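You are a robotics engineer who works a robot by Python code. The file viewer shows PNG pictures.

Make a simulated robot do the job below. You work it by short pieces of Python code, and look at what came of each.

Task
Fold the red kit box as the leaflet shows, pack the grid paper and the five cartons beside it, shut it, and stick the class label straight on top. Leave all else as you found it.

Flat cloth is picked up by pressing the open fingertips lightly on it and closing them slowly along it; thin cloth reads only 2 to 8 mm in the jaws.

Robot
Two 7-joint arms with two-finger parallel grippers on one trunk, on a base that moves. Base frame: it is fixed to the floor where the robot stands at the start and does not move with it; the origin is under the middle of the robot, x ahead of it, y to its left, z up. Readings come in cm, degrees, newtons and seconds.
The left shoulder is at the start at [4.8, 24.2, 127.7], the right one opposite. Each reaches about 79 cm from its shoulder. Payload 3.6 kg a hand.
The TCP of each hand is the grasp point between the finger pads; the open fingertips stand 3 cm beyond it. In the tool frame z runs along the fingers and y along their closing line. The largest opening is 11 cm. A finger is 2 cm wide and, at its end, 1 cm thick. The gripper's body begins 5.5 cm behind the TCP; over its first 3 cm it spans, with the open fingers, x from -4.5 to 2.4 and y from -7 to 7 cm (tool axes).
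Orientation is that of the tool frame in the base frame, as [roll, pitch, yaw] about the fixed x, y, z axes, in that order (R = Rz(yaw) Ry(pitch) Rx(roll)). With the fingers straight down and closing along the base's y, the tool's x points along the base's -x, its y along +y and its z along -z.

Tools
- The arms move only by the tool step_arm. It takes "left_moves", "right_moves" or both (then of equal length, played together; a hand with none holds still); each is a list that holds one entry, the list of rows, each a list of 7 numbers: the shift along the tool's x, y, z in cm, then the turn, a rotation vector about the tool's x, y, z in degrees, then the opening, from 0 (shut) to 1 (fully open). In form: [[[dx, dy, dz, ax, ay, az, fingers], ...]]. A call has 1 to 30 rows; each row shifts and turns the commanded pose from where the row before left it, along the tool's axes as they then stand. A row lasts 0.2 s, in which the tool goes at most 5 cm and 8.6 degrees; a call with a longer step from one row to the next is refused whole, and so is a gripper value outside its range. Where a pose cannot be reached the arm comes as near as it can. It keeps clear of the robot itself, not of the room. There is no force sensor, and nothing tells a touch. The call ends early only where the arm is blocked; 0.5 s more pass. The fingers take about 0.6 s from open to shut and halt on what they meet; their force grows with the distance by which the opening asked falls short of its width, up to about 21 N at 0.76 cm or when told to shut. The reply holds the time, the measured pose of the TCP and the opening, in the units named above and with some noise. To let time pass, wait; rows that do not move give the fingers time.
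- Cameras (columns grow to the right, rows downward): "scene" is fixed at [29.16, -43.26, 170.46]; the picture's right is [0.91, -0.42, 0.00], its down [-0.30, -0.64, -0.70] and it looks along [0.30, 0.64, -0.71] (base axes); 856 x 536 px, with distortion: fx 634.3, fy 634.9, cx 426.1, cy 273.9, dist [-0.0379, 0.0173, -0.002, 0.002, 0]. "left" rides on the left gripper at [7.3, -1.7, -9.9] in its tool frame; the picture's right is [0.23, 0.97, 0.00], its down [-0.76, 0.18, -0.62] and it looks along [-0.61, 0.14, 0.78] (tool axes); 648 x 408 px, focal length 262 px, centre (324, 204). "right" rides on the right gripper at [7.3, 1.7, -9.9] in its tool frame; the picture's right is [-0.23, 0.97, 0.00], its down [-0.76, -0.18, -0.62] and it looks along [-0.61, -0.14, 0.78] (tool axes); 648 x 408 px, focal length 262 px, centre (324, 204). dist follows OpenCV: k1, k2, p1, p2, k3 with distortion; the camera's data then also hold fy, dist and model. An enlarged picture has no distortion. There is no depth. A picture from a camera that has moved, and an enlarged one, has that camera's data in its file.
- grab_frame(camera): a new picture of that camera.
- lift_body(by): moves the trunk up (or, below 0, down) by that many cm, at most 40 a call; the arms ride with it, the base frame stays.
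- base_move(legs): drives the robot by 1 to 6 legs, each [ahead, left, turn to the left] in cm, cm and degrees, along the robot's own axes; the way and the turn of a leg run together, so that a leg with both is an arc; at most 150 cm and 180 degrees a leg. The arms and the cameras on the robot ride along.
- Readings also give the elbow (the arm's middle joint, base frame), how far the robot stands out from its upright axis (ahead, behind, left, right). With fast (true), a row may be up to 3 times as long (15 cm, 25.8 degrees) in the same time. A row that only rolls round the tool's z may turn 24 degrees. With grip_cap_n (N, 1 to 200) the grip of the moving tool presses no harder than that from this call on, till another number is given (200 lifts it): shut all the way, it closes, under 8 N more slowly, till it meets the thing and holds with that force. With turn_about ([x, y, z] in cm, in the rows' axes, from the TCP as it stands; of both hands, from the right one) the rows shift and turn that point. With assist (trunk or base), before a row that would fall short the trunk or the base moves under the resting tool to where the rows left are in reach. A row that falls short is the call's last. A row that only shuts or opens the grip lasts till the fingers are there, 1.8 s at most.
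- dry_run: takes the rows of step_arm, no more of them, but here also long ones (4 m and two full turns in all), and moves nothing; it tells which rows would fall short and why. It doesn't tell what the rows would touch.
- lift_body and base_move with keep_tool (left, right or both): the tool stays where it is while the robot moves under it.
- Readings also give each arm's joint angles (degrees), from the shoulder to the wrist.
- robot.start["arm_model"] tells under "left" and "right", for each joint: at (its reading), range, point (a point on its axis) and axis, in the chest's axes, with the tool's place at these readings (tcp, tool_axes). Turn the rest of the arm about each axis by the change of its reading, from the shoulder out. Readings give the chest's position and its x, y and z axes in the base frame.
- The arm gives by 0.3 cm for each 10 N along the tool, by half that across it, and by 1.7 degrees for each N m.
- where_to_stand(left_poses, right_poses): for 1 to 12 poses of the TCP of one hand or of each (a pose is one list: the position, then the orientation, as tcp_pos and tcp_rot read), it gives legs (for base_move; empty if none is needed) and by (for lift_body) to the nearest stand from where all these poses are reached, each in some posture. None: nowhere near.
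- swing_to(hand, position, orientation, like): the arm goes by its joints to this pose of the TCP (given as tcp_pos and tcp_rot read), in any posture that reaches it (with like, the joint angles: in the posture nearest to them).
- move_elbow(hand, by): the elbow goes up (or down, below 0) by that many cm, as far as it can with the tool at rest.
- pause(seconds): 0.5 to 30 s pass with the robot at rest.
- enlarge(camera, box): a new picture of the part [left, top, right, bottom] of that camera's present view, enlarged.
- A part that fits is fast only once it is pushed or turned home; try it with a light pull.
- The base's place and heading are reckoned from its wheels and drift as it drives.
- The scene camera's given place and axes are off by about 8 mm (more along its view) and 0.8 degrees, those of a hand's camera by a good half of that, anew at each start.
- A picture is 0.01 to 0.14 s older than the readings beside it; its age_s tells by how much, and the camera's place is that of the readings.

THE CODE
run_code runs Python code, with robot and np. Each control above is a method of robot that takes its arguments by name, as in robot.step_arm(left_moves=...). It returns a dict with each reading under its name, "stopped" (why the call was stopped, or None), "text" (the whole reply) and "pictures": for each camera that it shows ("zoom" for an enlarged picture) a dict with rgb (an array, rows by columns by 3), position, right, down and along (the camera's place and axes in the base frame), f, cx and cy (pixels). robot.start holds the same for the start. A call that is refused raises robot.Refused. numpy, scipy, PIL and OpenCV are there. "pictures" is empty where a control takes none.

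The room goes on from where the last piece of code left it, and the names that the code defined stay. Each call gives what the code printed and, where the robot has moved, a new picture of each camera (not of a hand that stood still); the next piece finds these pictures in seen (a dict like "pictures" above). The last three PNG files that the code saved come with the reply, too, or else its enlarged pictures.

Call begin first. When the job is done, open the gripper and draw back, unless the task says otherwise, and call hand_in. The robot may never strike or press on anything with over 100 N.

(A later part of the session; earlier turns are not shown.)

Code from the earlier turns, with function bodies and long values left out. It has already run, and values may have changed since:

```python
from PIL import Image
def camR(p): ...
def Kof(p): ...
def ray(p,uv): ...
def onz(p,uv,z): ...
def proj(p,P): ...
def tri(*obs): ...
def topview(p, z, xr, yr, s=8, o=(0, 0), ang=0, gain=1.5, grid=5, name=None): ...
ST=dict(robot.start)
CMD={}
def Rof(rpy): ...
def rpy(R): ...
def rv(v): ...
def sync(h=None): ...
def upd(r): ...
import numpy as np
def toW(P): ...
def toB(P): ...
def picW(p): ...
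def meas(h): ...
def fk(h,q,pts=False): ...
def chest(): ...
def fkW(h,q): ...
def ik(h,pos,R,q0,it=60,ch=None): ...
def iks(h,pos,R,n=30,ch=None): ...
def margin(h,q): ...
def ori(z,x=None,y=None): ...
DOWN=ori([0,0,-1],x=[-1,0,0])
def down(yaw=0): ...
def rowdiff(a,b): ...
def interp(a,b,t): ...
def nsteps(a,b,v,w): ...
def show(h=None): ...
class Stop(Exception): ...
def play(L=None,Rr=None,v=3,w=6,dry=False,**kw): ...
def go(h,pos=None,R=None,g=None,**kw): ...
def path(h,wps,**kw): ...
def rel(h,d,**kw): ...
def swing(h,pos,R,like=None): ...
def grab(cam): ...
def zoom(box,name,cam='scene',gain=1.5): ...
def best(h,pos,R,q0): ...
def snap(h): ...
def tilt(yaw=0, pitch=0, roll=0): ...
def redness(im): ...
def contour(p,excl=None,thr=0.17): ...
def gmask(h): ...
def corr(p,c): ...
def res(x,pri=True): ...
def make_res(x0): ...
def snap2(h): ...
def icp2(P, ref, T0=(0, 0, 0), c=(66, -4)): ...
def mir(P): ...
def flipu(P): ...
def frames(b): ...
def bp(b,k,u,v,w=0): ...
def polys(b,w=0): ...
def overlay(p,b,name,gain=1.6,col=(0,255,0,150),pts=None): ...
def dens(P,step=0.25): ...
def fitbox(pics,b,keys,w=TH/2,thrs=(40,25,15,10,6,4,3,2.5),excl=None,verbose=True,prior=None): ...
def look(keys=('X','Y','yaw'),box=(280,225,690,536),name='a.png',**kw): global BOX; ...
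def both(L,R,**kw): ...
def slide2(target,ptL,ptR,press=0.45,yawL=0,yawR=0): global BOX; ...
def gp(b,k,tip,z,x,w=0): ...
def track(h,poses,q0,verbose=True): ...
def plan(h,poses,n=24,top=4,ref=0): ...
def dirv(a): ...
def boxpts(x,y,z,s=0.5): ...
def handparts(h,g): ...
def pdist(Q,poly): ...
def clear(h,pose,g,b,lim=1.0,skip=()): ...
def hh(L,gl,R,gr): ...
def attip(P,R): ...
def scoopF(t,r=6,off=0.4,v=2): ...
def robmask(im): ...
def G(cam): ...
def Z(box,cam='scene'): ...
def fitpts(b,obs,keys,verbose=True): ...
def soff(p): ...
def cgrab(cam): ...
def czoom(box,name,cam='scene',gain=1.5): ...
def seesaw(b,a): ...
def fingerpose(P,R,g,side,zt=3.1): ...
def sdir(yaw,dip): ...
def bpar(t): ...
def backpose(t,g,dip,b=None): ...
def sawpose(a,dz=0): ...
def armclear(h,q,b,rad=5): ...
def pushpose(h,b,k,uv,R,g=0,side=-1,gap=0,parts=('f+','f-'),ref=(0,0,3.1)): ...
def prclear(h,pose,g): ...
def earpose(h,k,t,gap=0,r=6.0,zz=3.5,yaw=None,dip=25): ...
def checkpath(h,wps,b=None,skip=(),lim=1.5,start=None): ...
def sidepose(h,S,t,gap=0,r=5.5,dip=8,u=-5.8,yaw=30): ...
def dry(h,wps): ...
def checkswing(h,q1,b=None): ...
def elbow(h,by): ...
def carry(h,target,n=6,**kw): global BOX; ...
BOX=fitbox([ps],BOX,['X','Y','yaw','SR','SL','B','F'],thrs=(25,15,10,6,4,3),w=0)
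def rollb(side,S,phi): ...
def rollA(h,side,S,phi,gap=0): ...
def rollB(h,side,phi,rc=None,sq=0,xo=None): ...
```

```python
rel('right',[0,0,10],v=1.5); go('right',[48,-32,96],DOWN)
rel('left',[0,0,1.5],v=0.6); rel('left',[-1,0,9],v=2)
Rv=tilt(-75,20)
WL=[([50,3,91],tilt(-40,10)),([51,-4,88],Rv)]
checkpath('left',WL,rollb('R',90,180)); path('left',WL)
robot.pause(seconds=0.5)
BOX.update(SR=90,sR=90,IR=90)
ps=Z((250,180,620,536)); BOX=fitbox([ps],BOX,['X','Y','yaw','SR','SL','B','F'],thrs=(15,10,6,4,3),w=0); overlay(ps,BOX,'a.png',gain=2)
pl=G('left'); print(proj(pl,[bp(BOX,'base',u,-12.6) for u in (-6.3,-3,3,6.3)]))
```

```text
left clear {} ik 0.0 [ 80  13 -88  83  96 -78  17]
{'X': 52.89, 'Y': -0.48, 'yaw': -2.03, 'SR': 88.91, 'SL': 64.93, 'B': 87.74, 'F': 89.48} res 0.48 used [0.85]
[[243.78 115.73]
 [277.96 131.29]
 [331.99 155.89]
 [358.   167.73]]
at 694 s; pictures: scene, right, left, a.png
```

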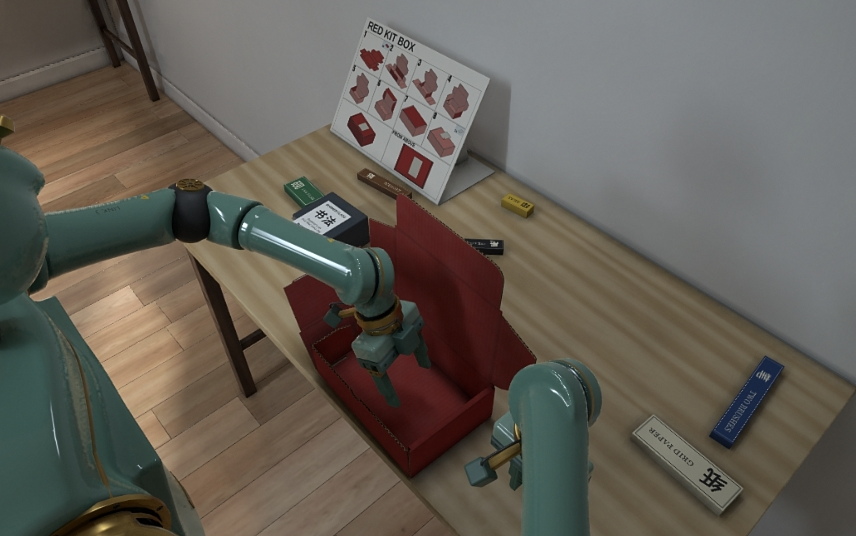

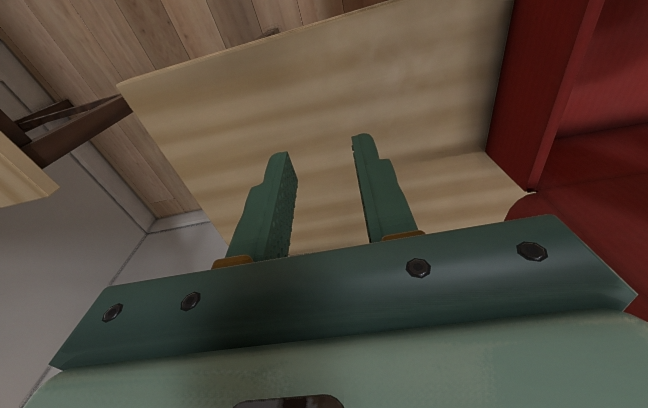

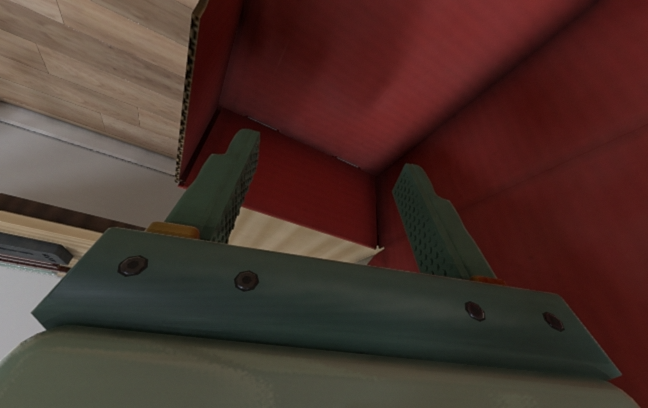

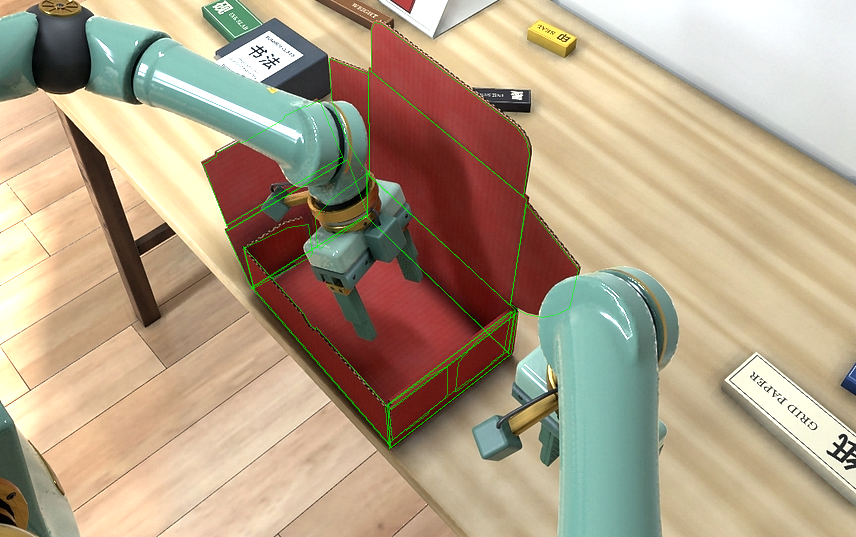

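```python
pz=czoom((225,95,385,185),'a.png','left',gain=3)
pz2=czoom((320,140,384,180),'b.png','left',gain=3)
overlay(pz,BOX,'c.png',gain=3,pts=[bp(BOX,'base',u,v,0.08) for u in (-6.4,-2.85,2.85,6.4) for v in (-12.57,-13.03)])
```

```text
at 694 s; pictures: a.png, b.png, c.png
```

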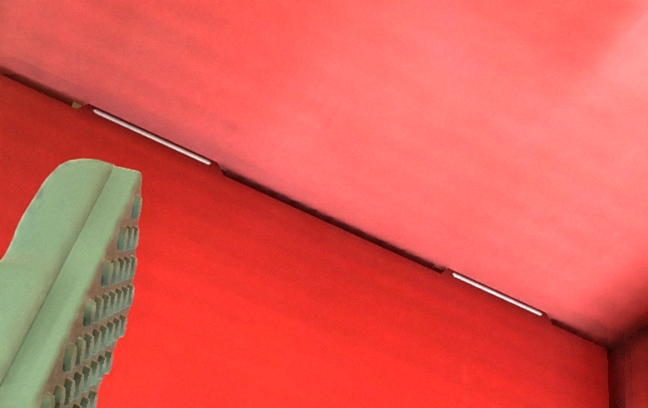

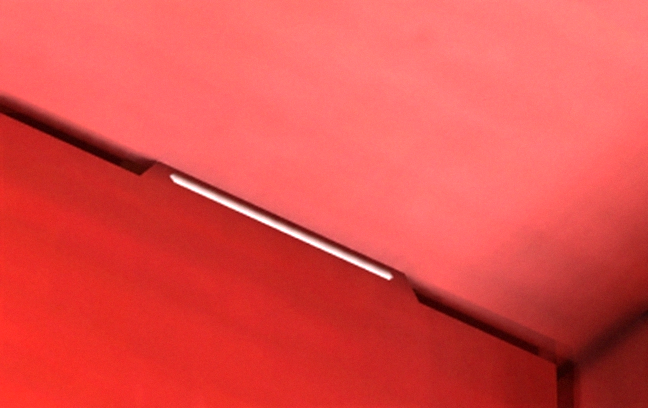

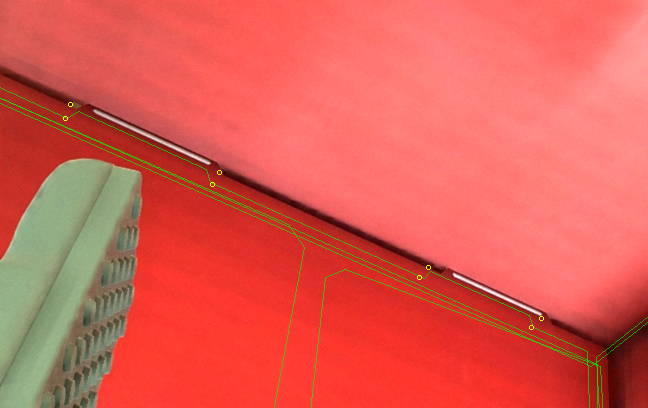

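```python
t=bp(BOX,'base',0,-13.0)
WR=[([t[0],t[1]-3,94],down(BOX['yaw']),0.0),([t[0],t[1],89],None)]
checkpath('right',WR); path('right',WR,v=2)
for z in (88.3,88.0,87.7,87.4,87.1,86.8):
    go('right',[t[0],t[1],z],v=0.3); print(z,meas('right')[0])
robot.pause(seconds=3); upd(robot.pause(seconds=0.5)); show('right')
pz=czoom((225,95,385,185),'a.png','left',gain=3)
pz2=czoom((320,140,384,180),'b.png','left',gain=3)
```

```text
right clear {'hand': 0.9, 'f+:sR': 1.4, 'f+:IR': 1.4, 'f-:SR': 1.4, 'f-:sR': 1.4, 'f-:IR': 1.4} ik 0.0 [  70   26  -68   88  105 -120   98]
88.3 [ 52.39 -13.5   88.31]
88.0 [ 52.48 -13.45  88.01]
87.7 [ 52.48 -13.55  87.73]
87.4 [ 52.47 -13.55  87.69]
87.1 [ 52.47 -13.55  87.68]
86.8 [ 52.52 -13.53  87.83]
right pos [ 52.53 -13.52  87.83] z [ 0.  0. -1.] x [-1.    0.03  0.  ] gap 0.0 err [ 0.1  -0.05  1.03] 0.2 deg q [  69   26  -67   86  103 -118   96]
at 704 s; pictures: scene, right, a.png, b.png
```

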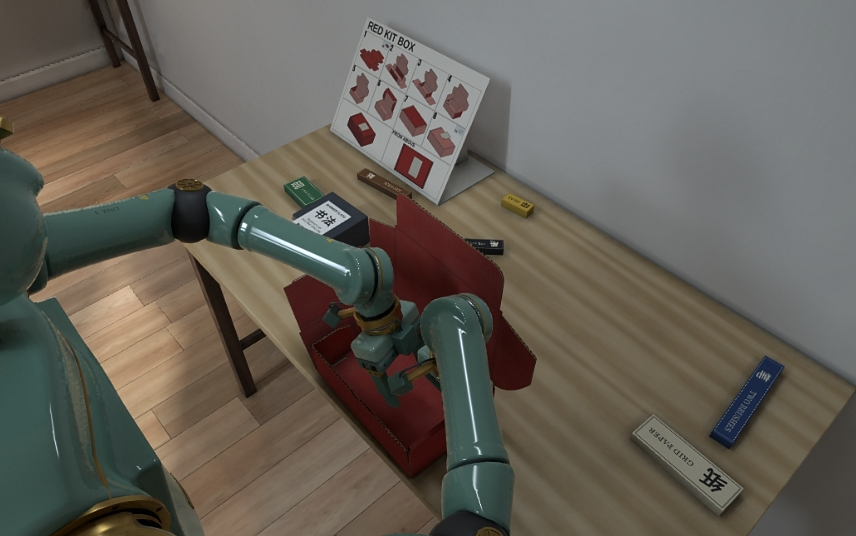

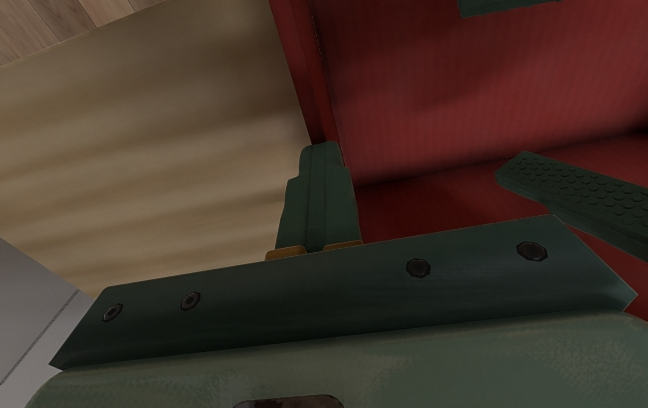

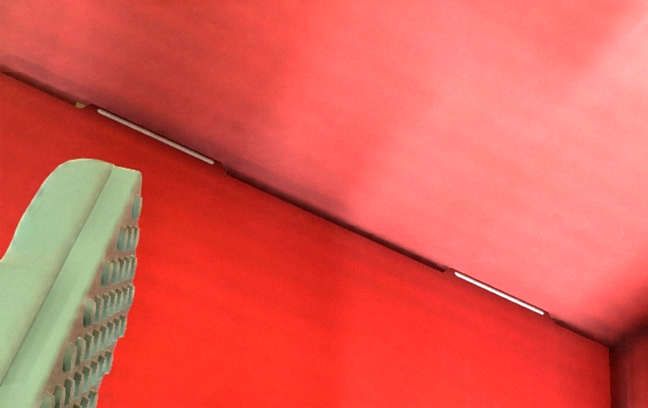

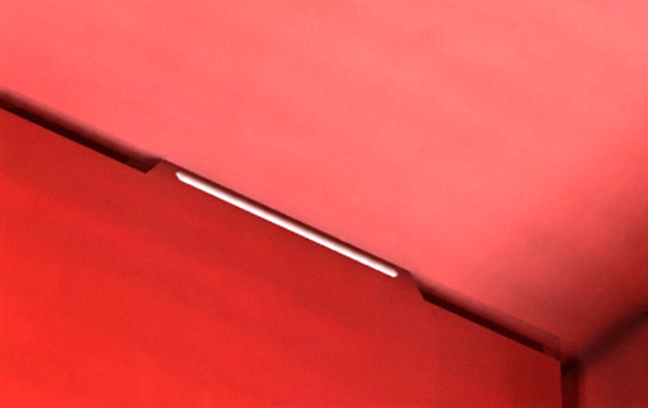

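```python
pz=czoom((280,10,370,80),'a.png','right',gain=3)
overlay(pz,BOX,'b.png',gain=3,pts=[bp(BOX,'base',u,v,0.08) for u in (-6.4,-2.85,2.85,6.4) for v in (-12.57,-13.03)])
print(pz['position'], pz2['position'])
```

```text
[ 45.36 -11.57  97.72] [46.61  5.5  94.48]
at 704 s; pictures: a.png, b.png
```

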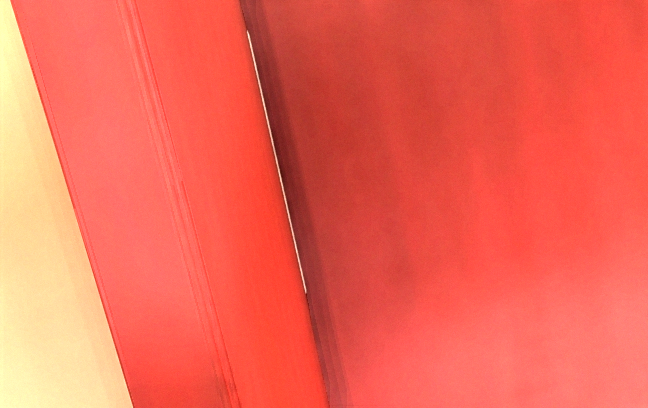

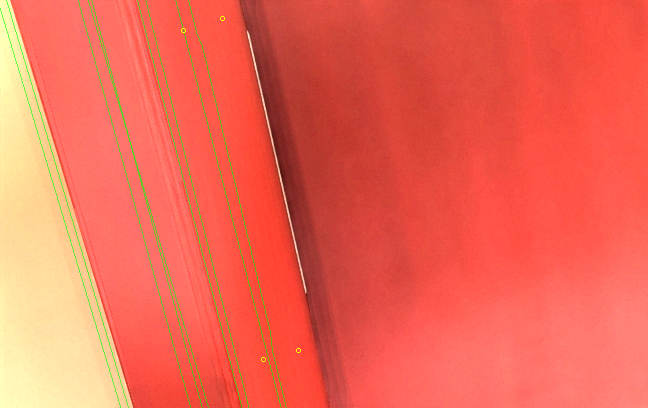

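```python
robot.pause(seconds=20)
rel('right',[0,0,2],v=0.7); path('right',[([52,-20,94],None),([48,-32,96],DOWN)])
BOX['SR']=90
Rv=tilt(-92,42); pv=attip(bp(BOX,'base',0,-8.8,1.8),Rv)
WL=[([51.5,-3,89],tilt(-92,20),0.9),(pv[0]+[0,0,6],Rv),pv]
checkpath('left',WL,lim=2)
```

```text
left clear {'f-:F': 2.0, 'f+:base': 1.1, 'f+:table': 1.2, 'f-:base': 1.1, 'f-:table': 1.2} ik 0.0 [ 62   8 -73  60 104 -62 -40]
at 727 s; pictures: scene, right
```

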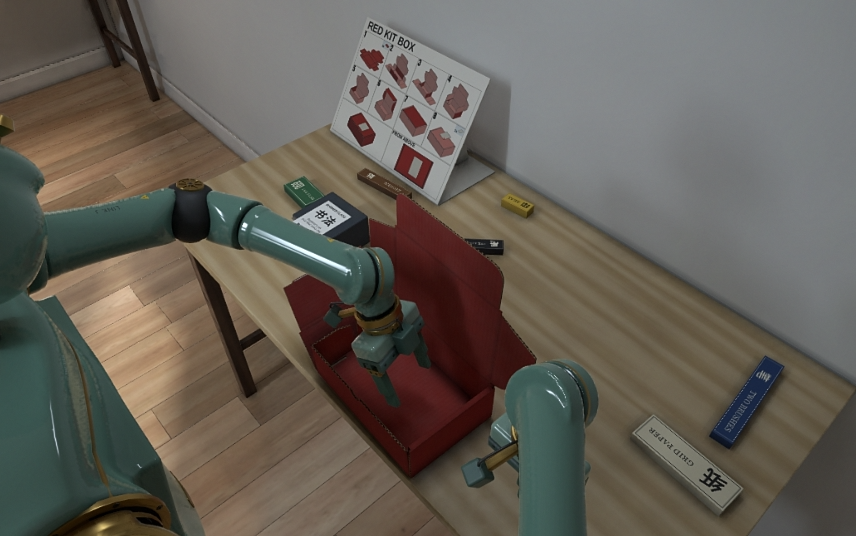

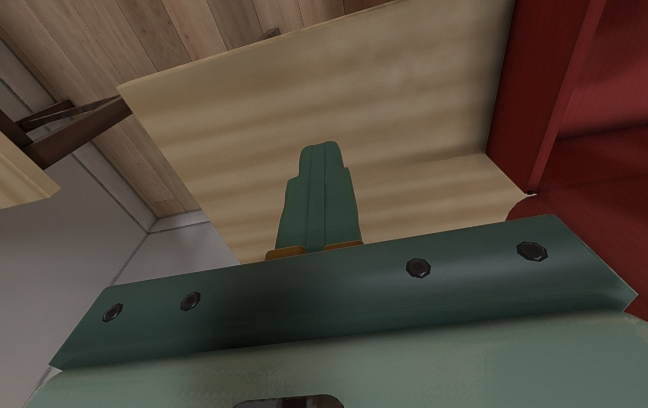

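```python
path('left',WL,v=1.5); robot.pause(seconds=0.5); show('left'); print(armclear('left',ST['left_joint angles'],BOX,4.5))
pl=G('left'); uv=proj(pl,[bp(BOX,'base',u,-12.6) for u in (-4.65,4.65)]); print(uv,pl['position'])
for (u,v),n in zip(uv,'ab'): czoom((u-40,v-25,u+40,v+25),n+'.png','left',gain=3)
```

```text
left pos [52.86 -7.03 80.28] z [-0.03 -0.67 -0.74] x [ 0.02  0.74 -0.67] gap 9.9 err [0.21 0.17 0.1 ] 0.4 deg q [ 61   7 -71  59 104 -63 -41]
{'IL': 2.0}
[[253.63 142.11]
 [380.26 168.7 ]] [51.36  4.88 82.51]
at 730 s; pictures: scene, left, a.png, b.png
```

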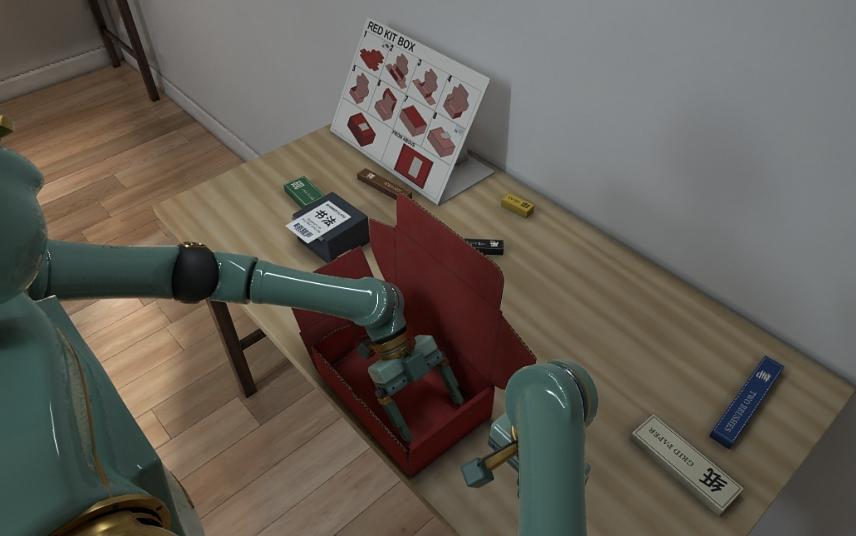

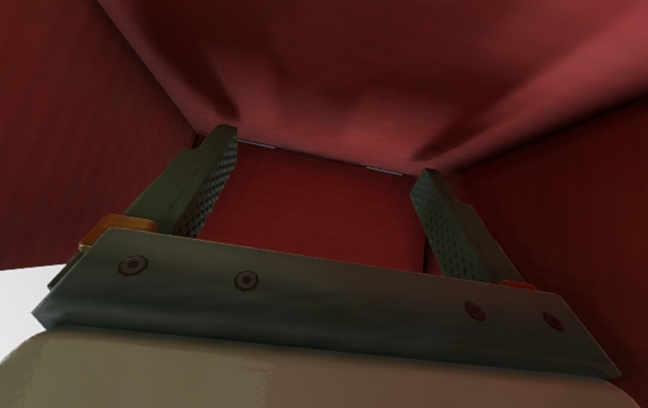

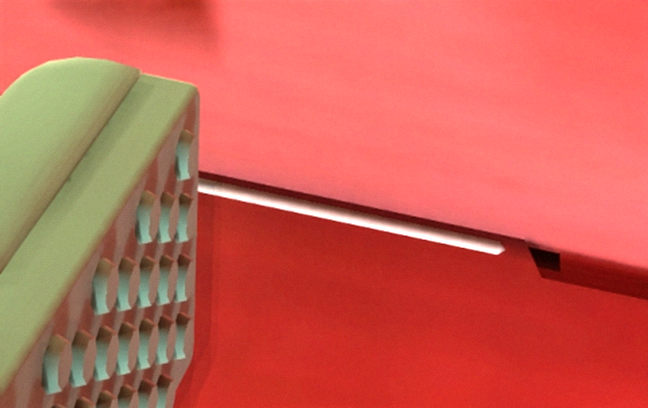

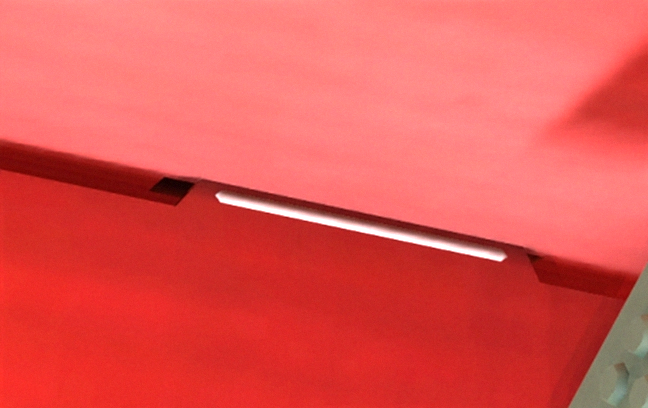

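```python
t=bp(BOX,'base',0,-11.95)+[0,0.1,0]
Rr=down(BOX['yaw']+90)
WR=[([t[0],t[1]-10,95],Rr,0.0),([t[0],t[1]-1,91],None),([t[0],t[1],88.6],None)]
checkpath('right',WR); path('right',WR,v=2); show('right')
pz=czoom((260,90,400,200),None,'right'); overlay(pz,BOX,'c.png',gain=2.5)
for z in (88.1,87.8,87.5,87.2,86.9):
    go('right',[t[0],t[1],z],v=0.3); print(z,meas('right')[0])
u,v=uv[1]; czoom((u-40,v-25,u+40,v+25),'a.png','left',gain=3);
```

```text
right clear {'f+:SR': 1.2, 'f+:sR': 1.0, 'f+:IR': 1.0, 'f-:SR': 1.2, 'f-:sR': 1.0, 'f-:IR': 1.0} ik 0.0 [  60   19  -53   86  101 -135   12]
right pos [ 52.49 -12.33  88.61] z [-0.01  0.   -1.  ] x [-0.04 -1.    0.  ] gap 0.0 err [ 0.02 -0.    0.01] 0.4 deg q [  61   19  -53   86  102 -135   12]
88.1 [ 52.49 -12.3   88.14]
87.8 [ 52.48 -12.51  87.76]
87.5 [ 52.48 -12.49  87.74]
87.2 [ 52.48 -12.46  87.71]
86.9 [ 52.5  -12.34  87.79]
at 737 s; pictures: scene, right, c.png, a.png
```

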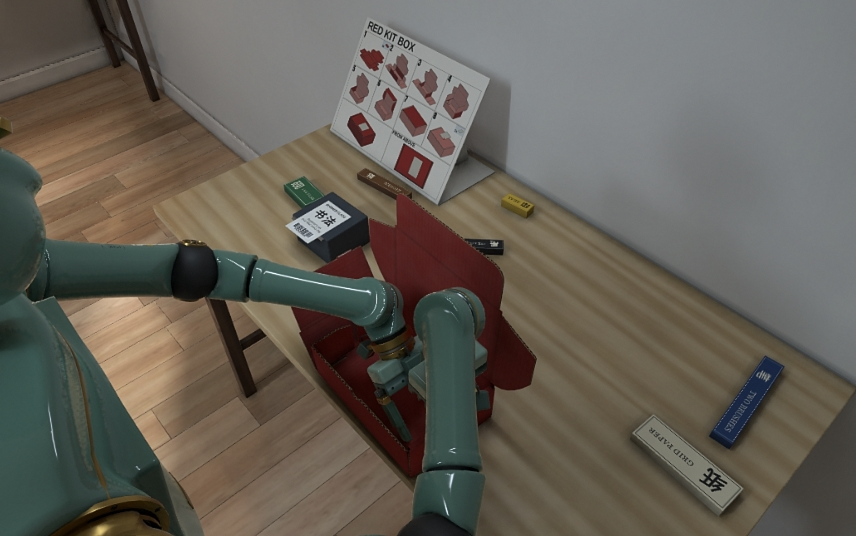

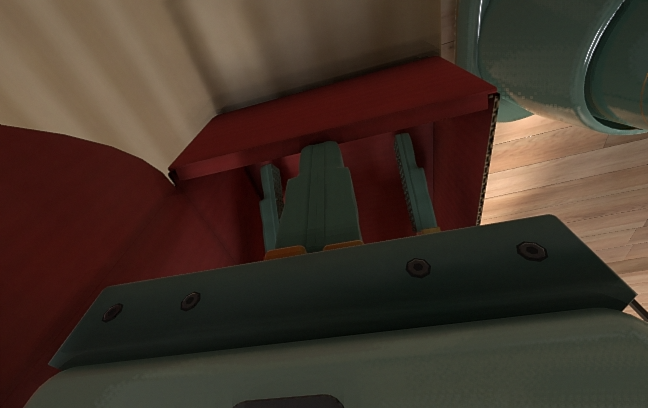

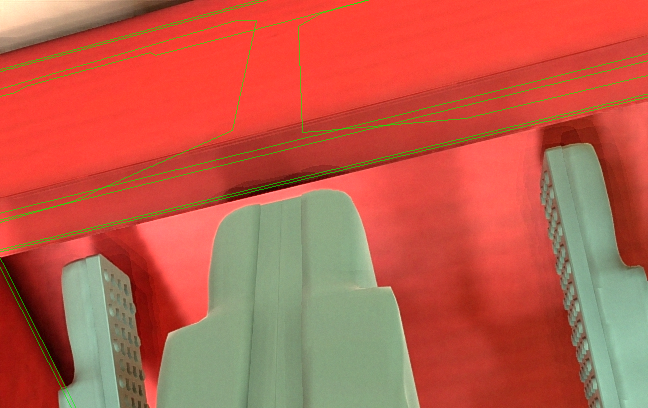

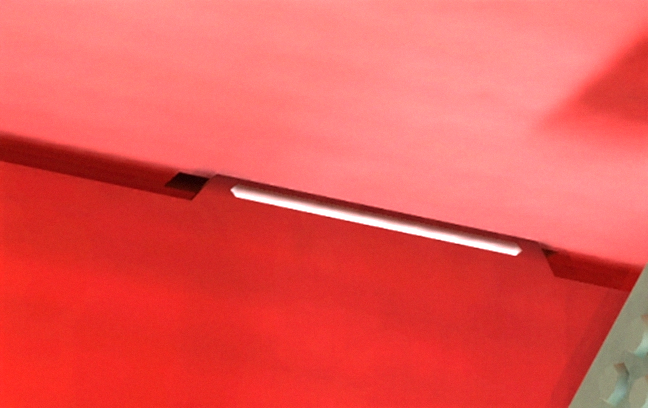

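```python
pv2=attip(bp(BOX,'base',0,-11.3,1.8),Rv)
print(hh((pv2[0]+[0,-1.2,0],Rv),0.9,CMD['right'],0))
def tabview(name,side='R',h='left',u=4.65):
    p=cgrab(h);u_,v_=proj(p,bp(BOX,'base',u,-12.6 if side=='R' else 12.6));return czoom((u_-48,v_-30,u_+48,v_+30),name,h,gain=3)
go('left',pv2[0],Rv,v=0.8)
ims=[]
for d in (0.3,0.3,0.25,0.25):
    rel('left',[0,-d,0],v=0.3); print(meas('left')[0]-CMD['left'][0],meas('right')[0]); ims.append(tabview(None)['rgb'])
Image.fromarray(np.clip(np.vstack([np.hstack([i[100:320] for i in ims[:2]]),np.hstack([i[100:320] for i in ims[2:]])])*3.,0,255).astype(np.uint8)).save('a.png')
```

```text
2.1
[0.09 0.03 0.06] [ 52.5  -12.32  87.79]
[ 0.33  0.28 -0.05] [ 52.51 -12.31  87.79]
[ 0.37  0.46 -0.03] [ 52.51 -12.31  87.79]
[ 0.25  0.77 -0.02] [ 52.51 -12.33  87.79]
at 741 s; pictures: scene, left, a.png
```

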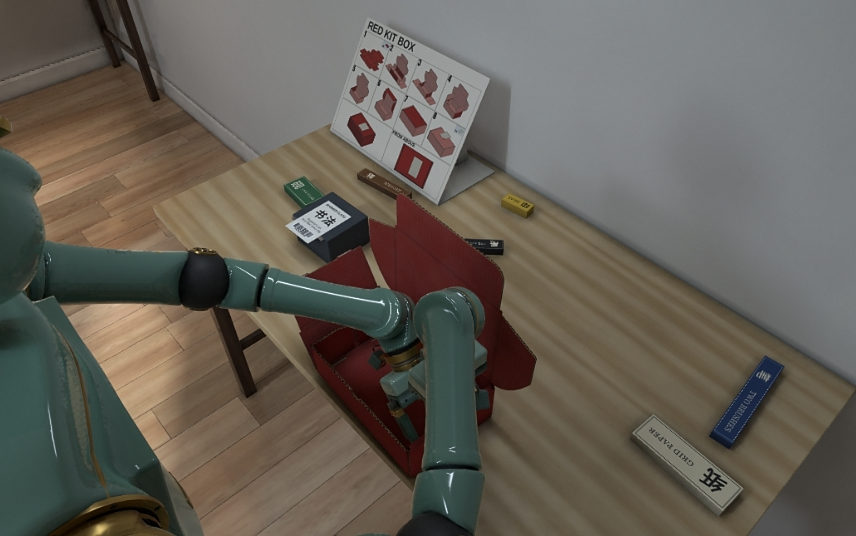

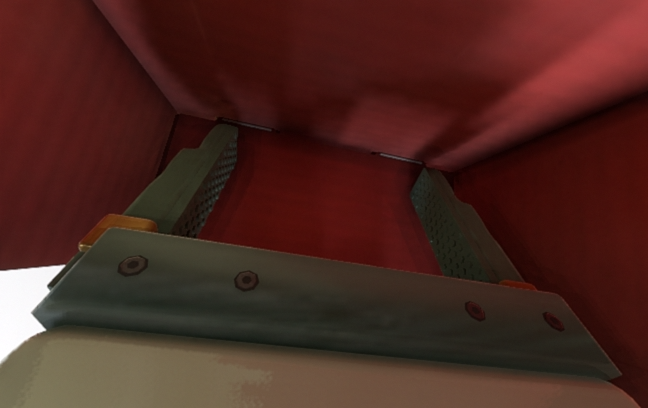

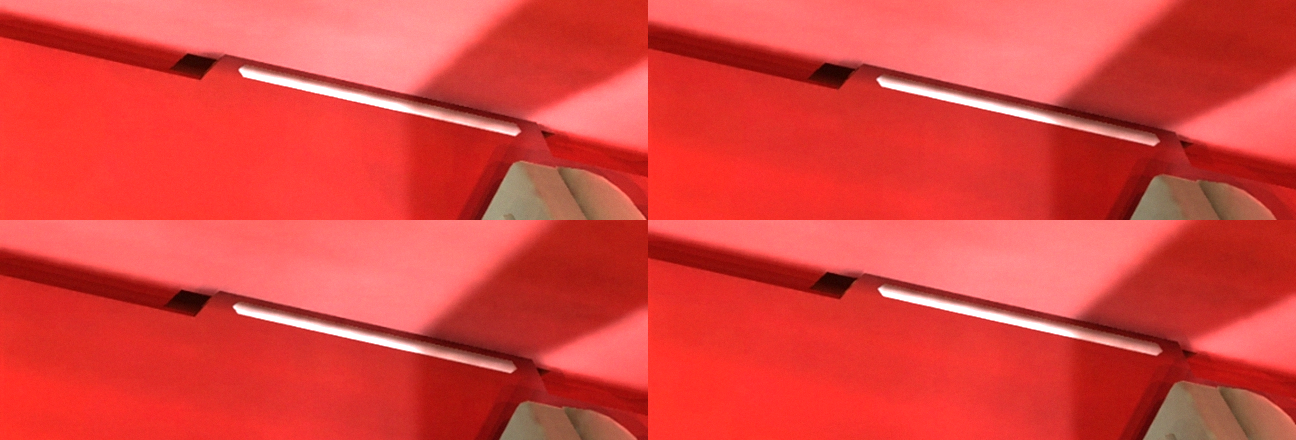

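```python
rel('left',[0,1.1,0],v=0.4)
rel('right',[0,0,1.6],v=0.5)
t2=bp(BOX,'base',0,-14.3)+[0,0.1,0]
go('right',[t2[0],t2[1],88.4],v=0.7); go('right',[t2[0],t2[1],87.0],v=0.3); show('right')
ims=[]
for d in (0.3,0.3,0.25,0.2):
    rel('left',[0,-d,0],v=0.3); print(meas('left')[0]-CMD['left'][0],meas('right')[0]); ims.append(tabview(None)['rgb'])
def quad(ims,name,a=100,b=320): Image.fromarray(np.clip(np.vstack([np.hstack([i[a:b] for i in ims[k:k+2]]) for k in range(0,len(ims),2)])*3.,0,255).astype(np.uint8)).save(name)
quad(ims,'a.png')
```

```text
right pos [ 52.53 -14.77  87.66] z [ 0.  0. -1.] x [-0.04 -1.   -0.  ] gap 0.0 err [ 0.14 -0.1   0.66] 0.3 deg q [  58   22  -51   87  100 -134    8]
[ 0.15 -0.02 -0.02] [ 52.53 -14.77  87.65]
[ 0.14  0.21 -0.04] [ 52.53 -14.75  87.65]
[ 0.31  0.2  -0.11] [ 52.53 -14.75  87.65]
[ 0.19  0.44 -0.11] [ 52.54 -14.73  87.65]
at 749 s; pictures: scene, right, a.png
```

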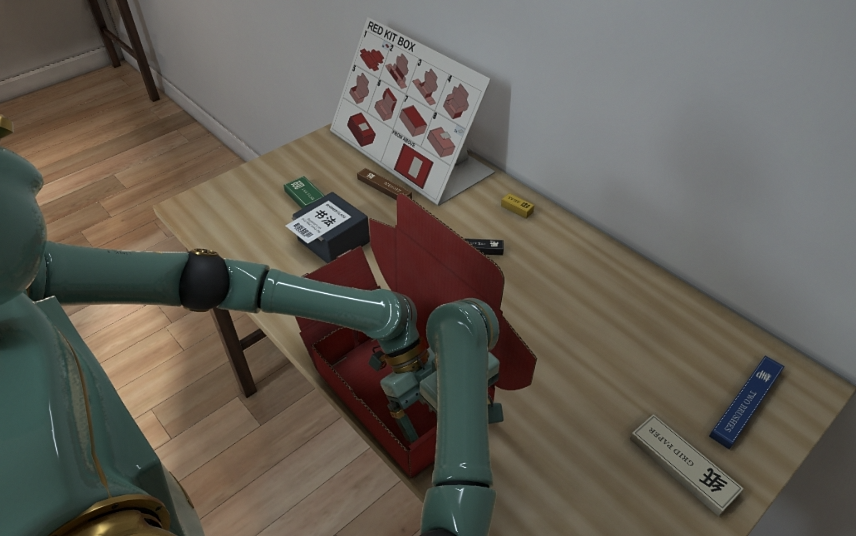

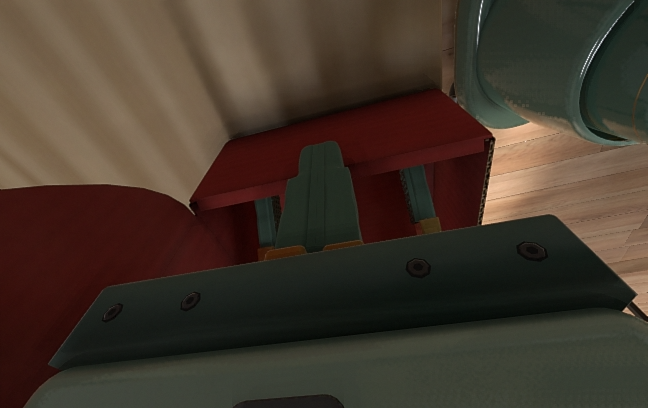

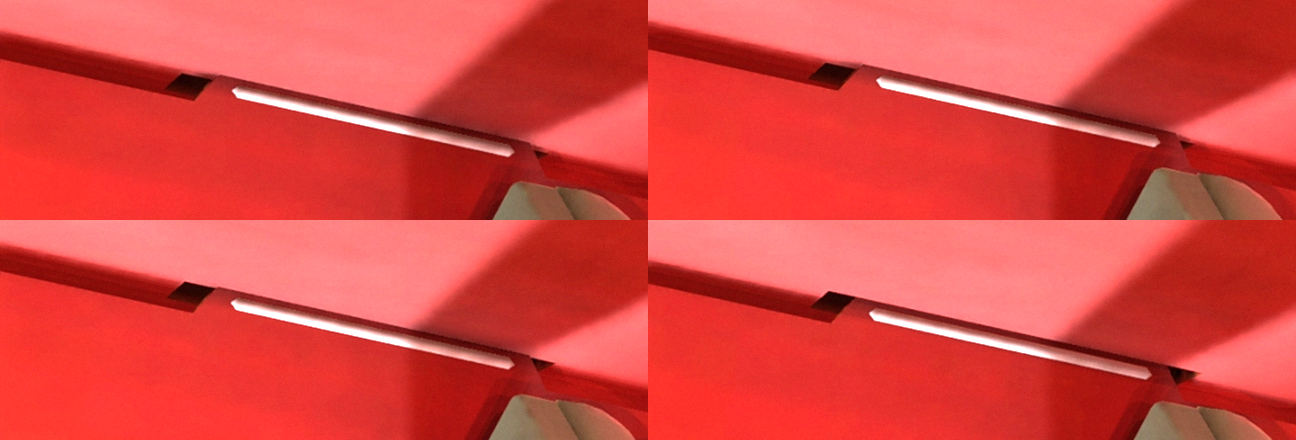

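```python
ims=[]
rel('left',[0,-0.2,0],v=0.3); print(meas('left')[0]-CMD['left'][0]); ims.append(tabview(None)['rgb'])
go('right',[t2[0],t2[1],87.35],v=0.3)
go('right',[t[0],t[1]-0.3,87.4],v=0.3); show(); ims.append(tabview(None)['rgb'])
go('right',[t[0],t[1]-0.3,87.0],v=0.2); show('right'); ims.append(tabview(None)['rgb'])
go('right',[t[0],t[1]-0.3,86.6],v=0.2); upd(robot.pause(seconds=3)); show(); ims.append(tabview(None)['rgb'])
quad(ims,'a.png')
```

```text
[ 0.17  0.53 -0.  ]
left pos [ 52.79 -10.9   80.3 ] z [-0.03 -0.67 -0.74] x [ 0.02  0.74 -0.67] gap 9.9 err [0.22 0.05 0.12] 0.3 deg q [ 63   1 -73  53 104 -61 -41]
right pos [ 52.56 -12.73  87.69] z [-0. -0. -1.] x [-0.04 -1.    0.  ] gap 0.0 err [ 0.09 -0.11  0.29] 0.3 deg q [  60   19  -52   86  100 -134   10]
right pos [ 52.69 -12.74  87.08] z [-0.01 -0.   -1.  ] x [-0.04 -1.    0.  ] gap 0.0 err [ 0.22 -0.12  0.08] 0.6 deg q [  58   19  -51   85   98 -134    9]
left pos [ 52.84 -10.94  80.18] z [-0.03 -0.67 -0.74] x [ 0.02  0.74 -0.67] gap 9.9 err [ 0.28  0.01 -0.  ] 0.4 deg q [ 63   1 -73  53 104 -61 -41]
right pos [ 52.63 -12.9   86.57] z [-0. -0. -1.] x [-0.04 -1.    0.  ] gap 0.0 err [ 0.16 -0.28 -0.03] 0.5 deg q [  58   19  -51   85   97 -133    9]
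at 757 s; pictures: scene, right, left, a.png
```

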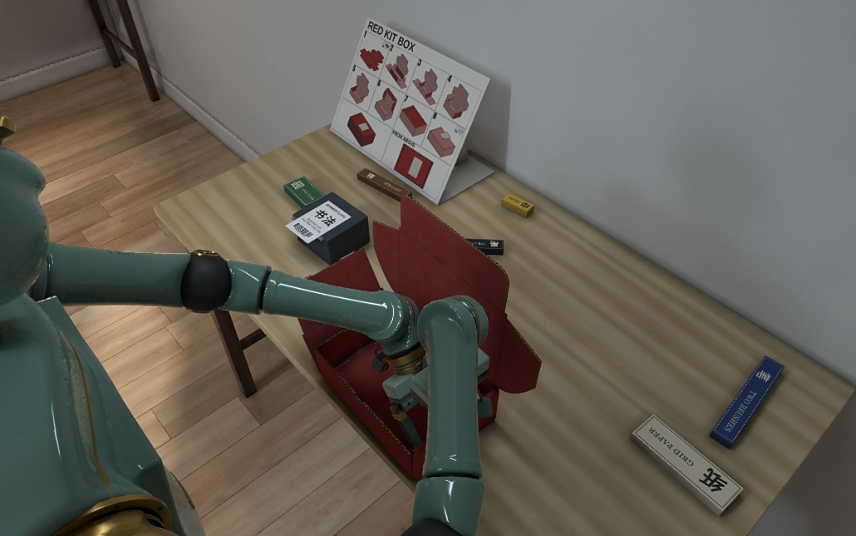

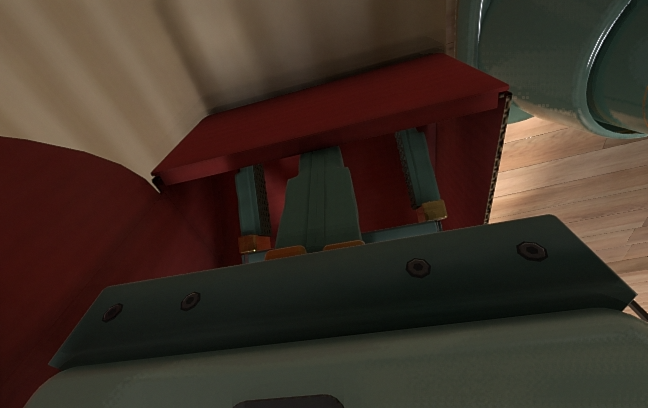

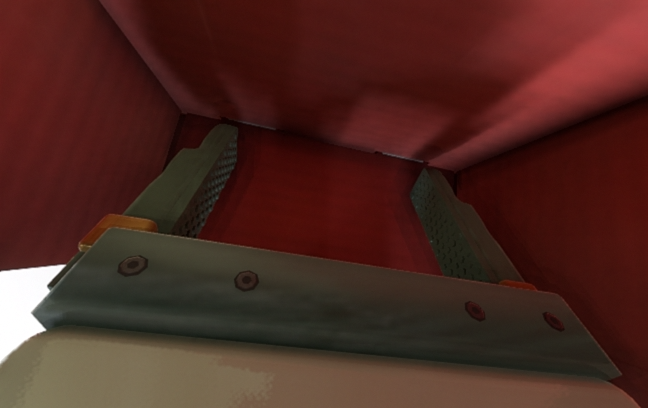

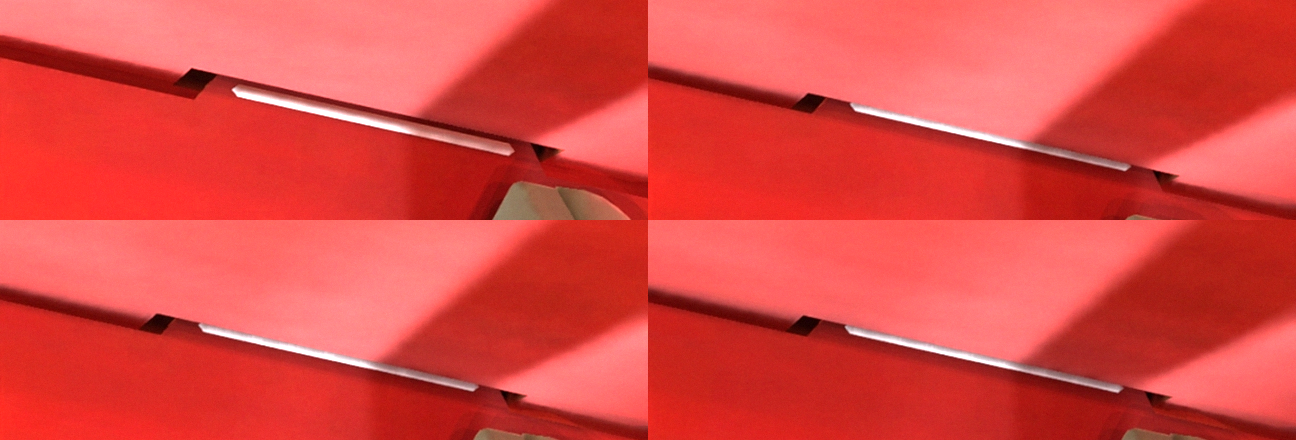

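```python
rel('right',[0,0.3,0],v=0.3); rel('right',[0,0,2.2],v=0.6)
t3=bp(BOX,'base',0,-12.6)+[0,-0.75,0]
go('right',[t3[0],t3[1],88.6],v=0.6); go('right',[t3[0],t3[1],87.0],v=0.3); show('right')
ims=[tabview(None)['rgb']]
robot.pause(seconds=25)
rel('left',[0,1.5,0],v=0.3); ims.append(tabview(None)['rgb'])
rel('right',[0,0,2],v=0.5); robot.pause(seconds=5); ims.append(tabview(None)['rgb']); ims.append(tabview(None,u=-4.65)['rgb'])
quad(ims,'a.png',110,350)
```

```text
right pos [ 52.45 -13.87  87.72] z [ 0.  0. -1.] x [-0.04 -1.   -0.  ] gap 0.0 err [-0.   -0.05  0.72] 0.4 deg q [  59   21  -51   86  100 -134    9]
at 793 s; pictures: scene, right, left, a.png
```

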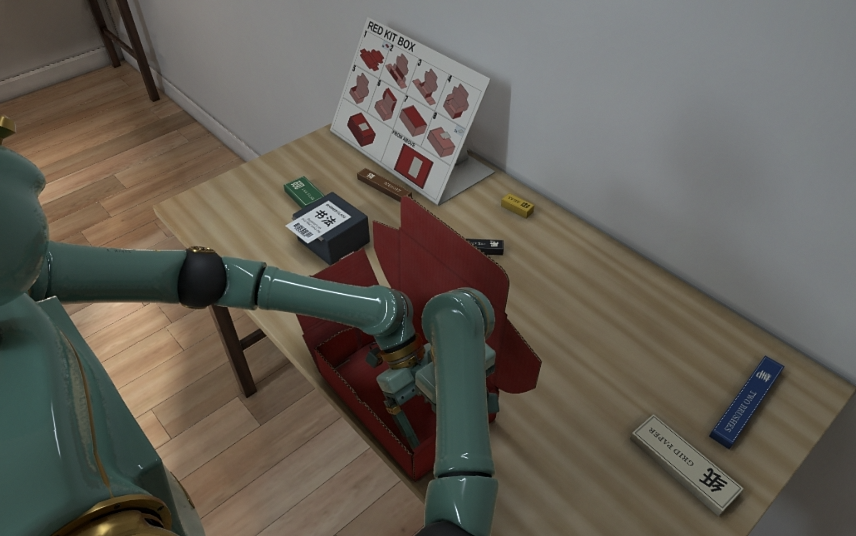

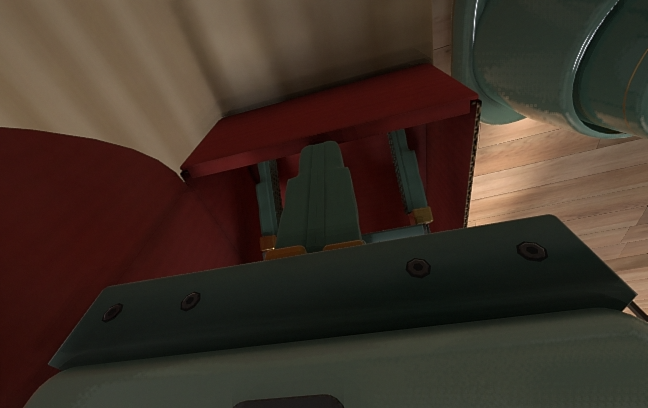

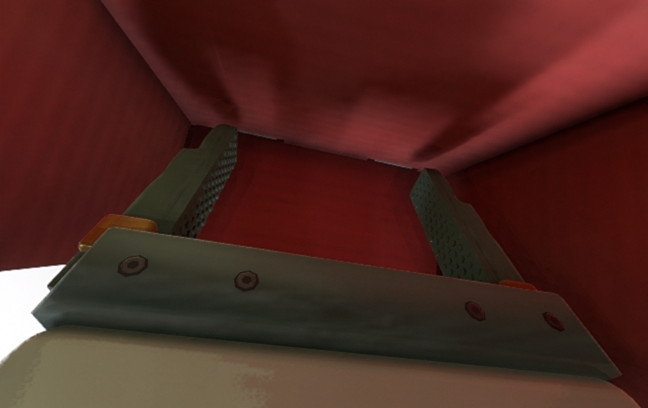

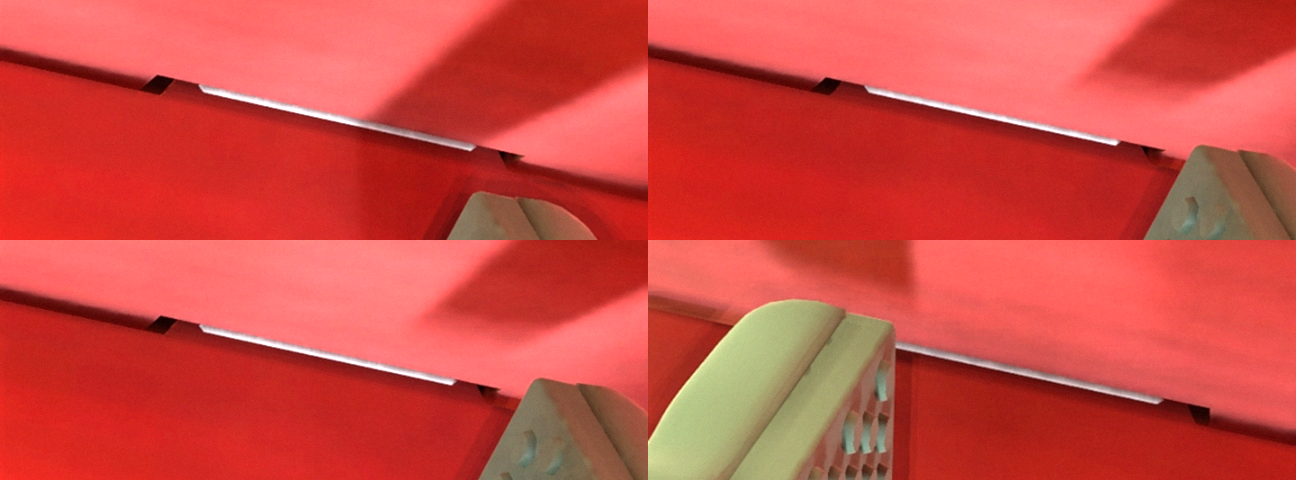

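```python
path('right',[([52,-18,95],None),([48,-32,97],down(30))])
BOX['Y']-=0.8
WL=[(CMD['left'][0]+[0,1.5,8],None),([51,0,93],tilt(-70,15)),([47,10,99],tilt(-20,0)),([47,28,101],DOWN)]
checkpath('left',WL); path('left',WL)
ps=Z((250,180,620,536)); BOX=fitbox([ps],BOX,['X','Y','yaw','SR','SL','B','F'],thrs=(15,10,6,4,3),w=0); overlay(ps,BOX,'a.png',gain=2)
pl=G('left'); bl=fitbox([pl],BOX,['X','Y','yaw'],thrs=(8,6,4,3),w=0)
pit=12;holdR=attip(bp(BOX,'base',0.8,-5.0,0.15+np.sin(np.radians(pit))),tilt(BOX['yaw'],pit))
WR=[(holdR[0]+[-1,-3,14],holdR[1],0.7),(holdR[0]+[0,0,9],None),(holdR[0]+[0,0,1],None)]
checkpath('right',WR)
s0=rollA('left','L',65,0,gap=1.5)
WL=[(s0[0]+[0,2,7],s0[1],s0[2]),(s0[0]+[0,0.5,0],s0[1])]
checkpath('left',WL); show()
```

```text
left clear {} ik 0.0 [ 111   56 -103  109  128 -103   83]
{'X': 52.99, 'Y': -1.32, 'yaw': -2.05, 'SR': 88.83, 'SL': 62.32, 'B': 87.61, 'F': 89.24} res 0.55 used [0.9]
{'X': 53.66, 'Y': -0.73, 'yaw': 2.26} res 0.99 used [0.55]
right clear {'f+:base': 1.1, 'f+:table': 1.2, 'f-:base': 1.1, 'f-:table': 1.2} ik 0.0 [  60   16  -71   82   75 -103   94]
left clear {'f-:IL': 1.2} ik 0.0 [  97   44 -103   88  116  -90   68]
left pos [ 47.08  27.92 101.05] z [ 0. -0. -1.] x [-1. -0. -0.] gap 9.9 err [ 0.08 -0.08  0.05] 0.2 deg q [ 112   56 -104  109  128 -102   83]
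right pos [ 48.06 -31.93  96.93] z [ 0. -0. -1.] x [-0.87 -0.5  -0.  ] gap 0.0 err [ 0.06  0.07 -0.07] 0.3 deg q [  68   56  -54  105  123 -129   58]
at 801 s; pictures: scene, right, left, a.png
```

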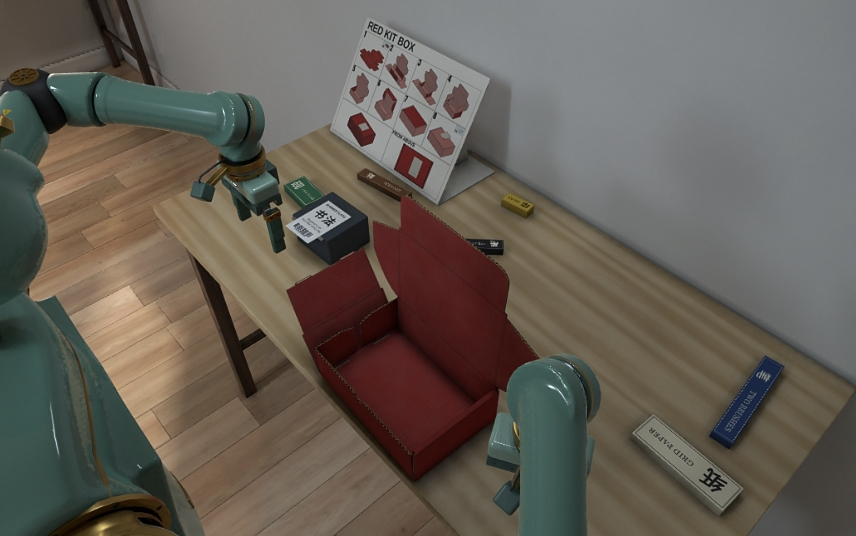

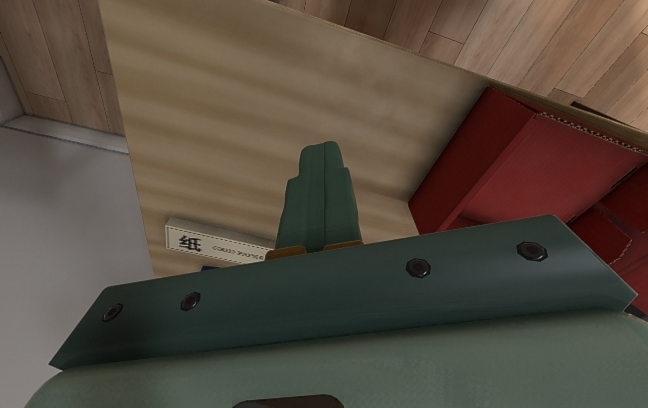

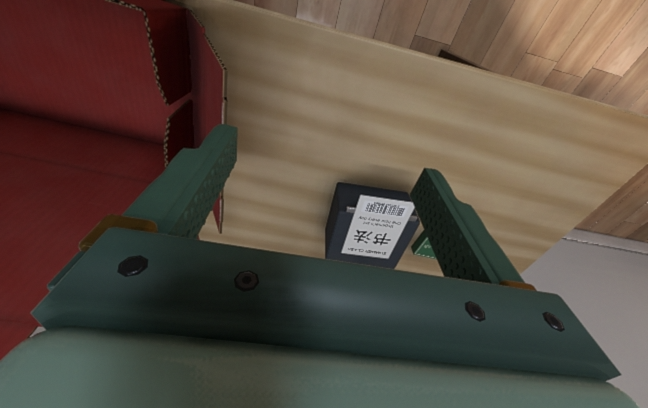

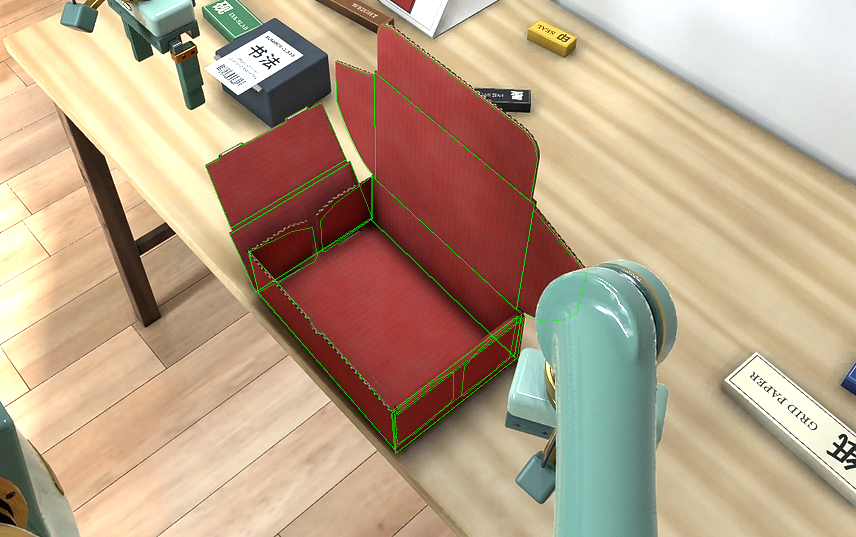

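```python
BOX.update(FL=88,BL=88)
path('right',WR,v=2); go('right',holdR[0]+[0,0,-0.75],v=0.5)
s0=rollA('left','L',62,0,gap=1.5)
path('left',[(s0[0]+[0,2,7],s0[1],s0[2]),(s0[0]+[0,0.5,0],s0[1])])
path('left',[rollA('left','L',S,phi) for S,phi in ((63,0),(73,5),(80,10),(86,17),(90,25),(90,35),(90,45),(90,58),(90,70),(90,80),(90,90))],v=0.7); show(); print(chest()[0])
pl=G('left'); overlay(pl,rollb('L',90,90),'a.png',gain=2)
```

```text
left pos [53.51  9.2  88.18] z [-0. -0. -1.] x [-1.    0.03  0.  ] gap 7.57 err [0.15 0.04 0.06] 0.2 deg q [  94   19 -105   80  114  -87   84]
right pos [53.07 -6.31 79.49] z [ 0.21 -0.01 -0.98] x [-0.98  0.04 -0.21] gap 7.72 err [0.11 0.01 0.77] 0.4 deg q [  60   15  -71   80   72 -101   93]
[  5.42  -0.06 118.82]
at 816 s; pictures: scene, right, left, a.png
```

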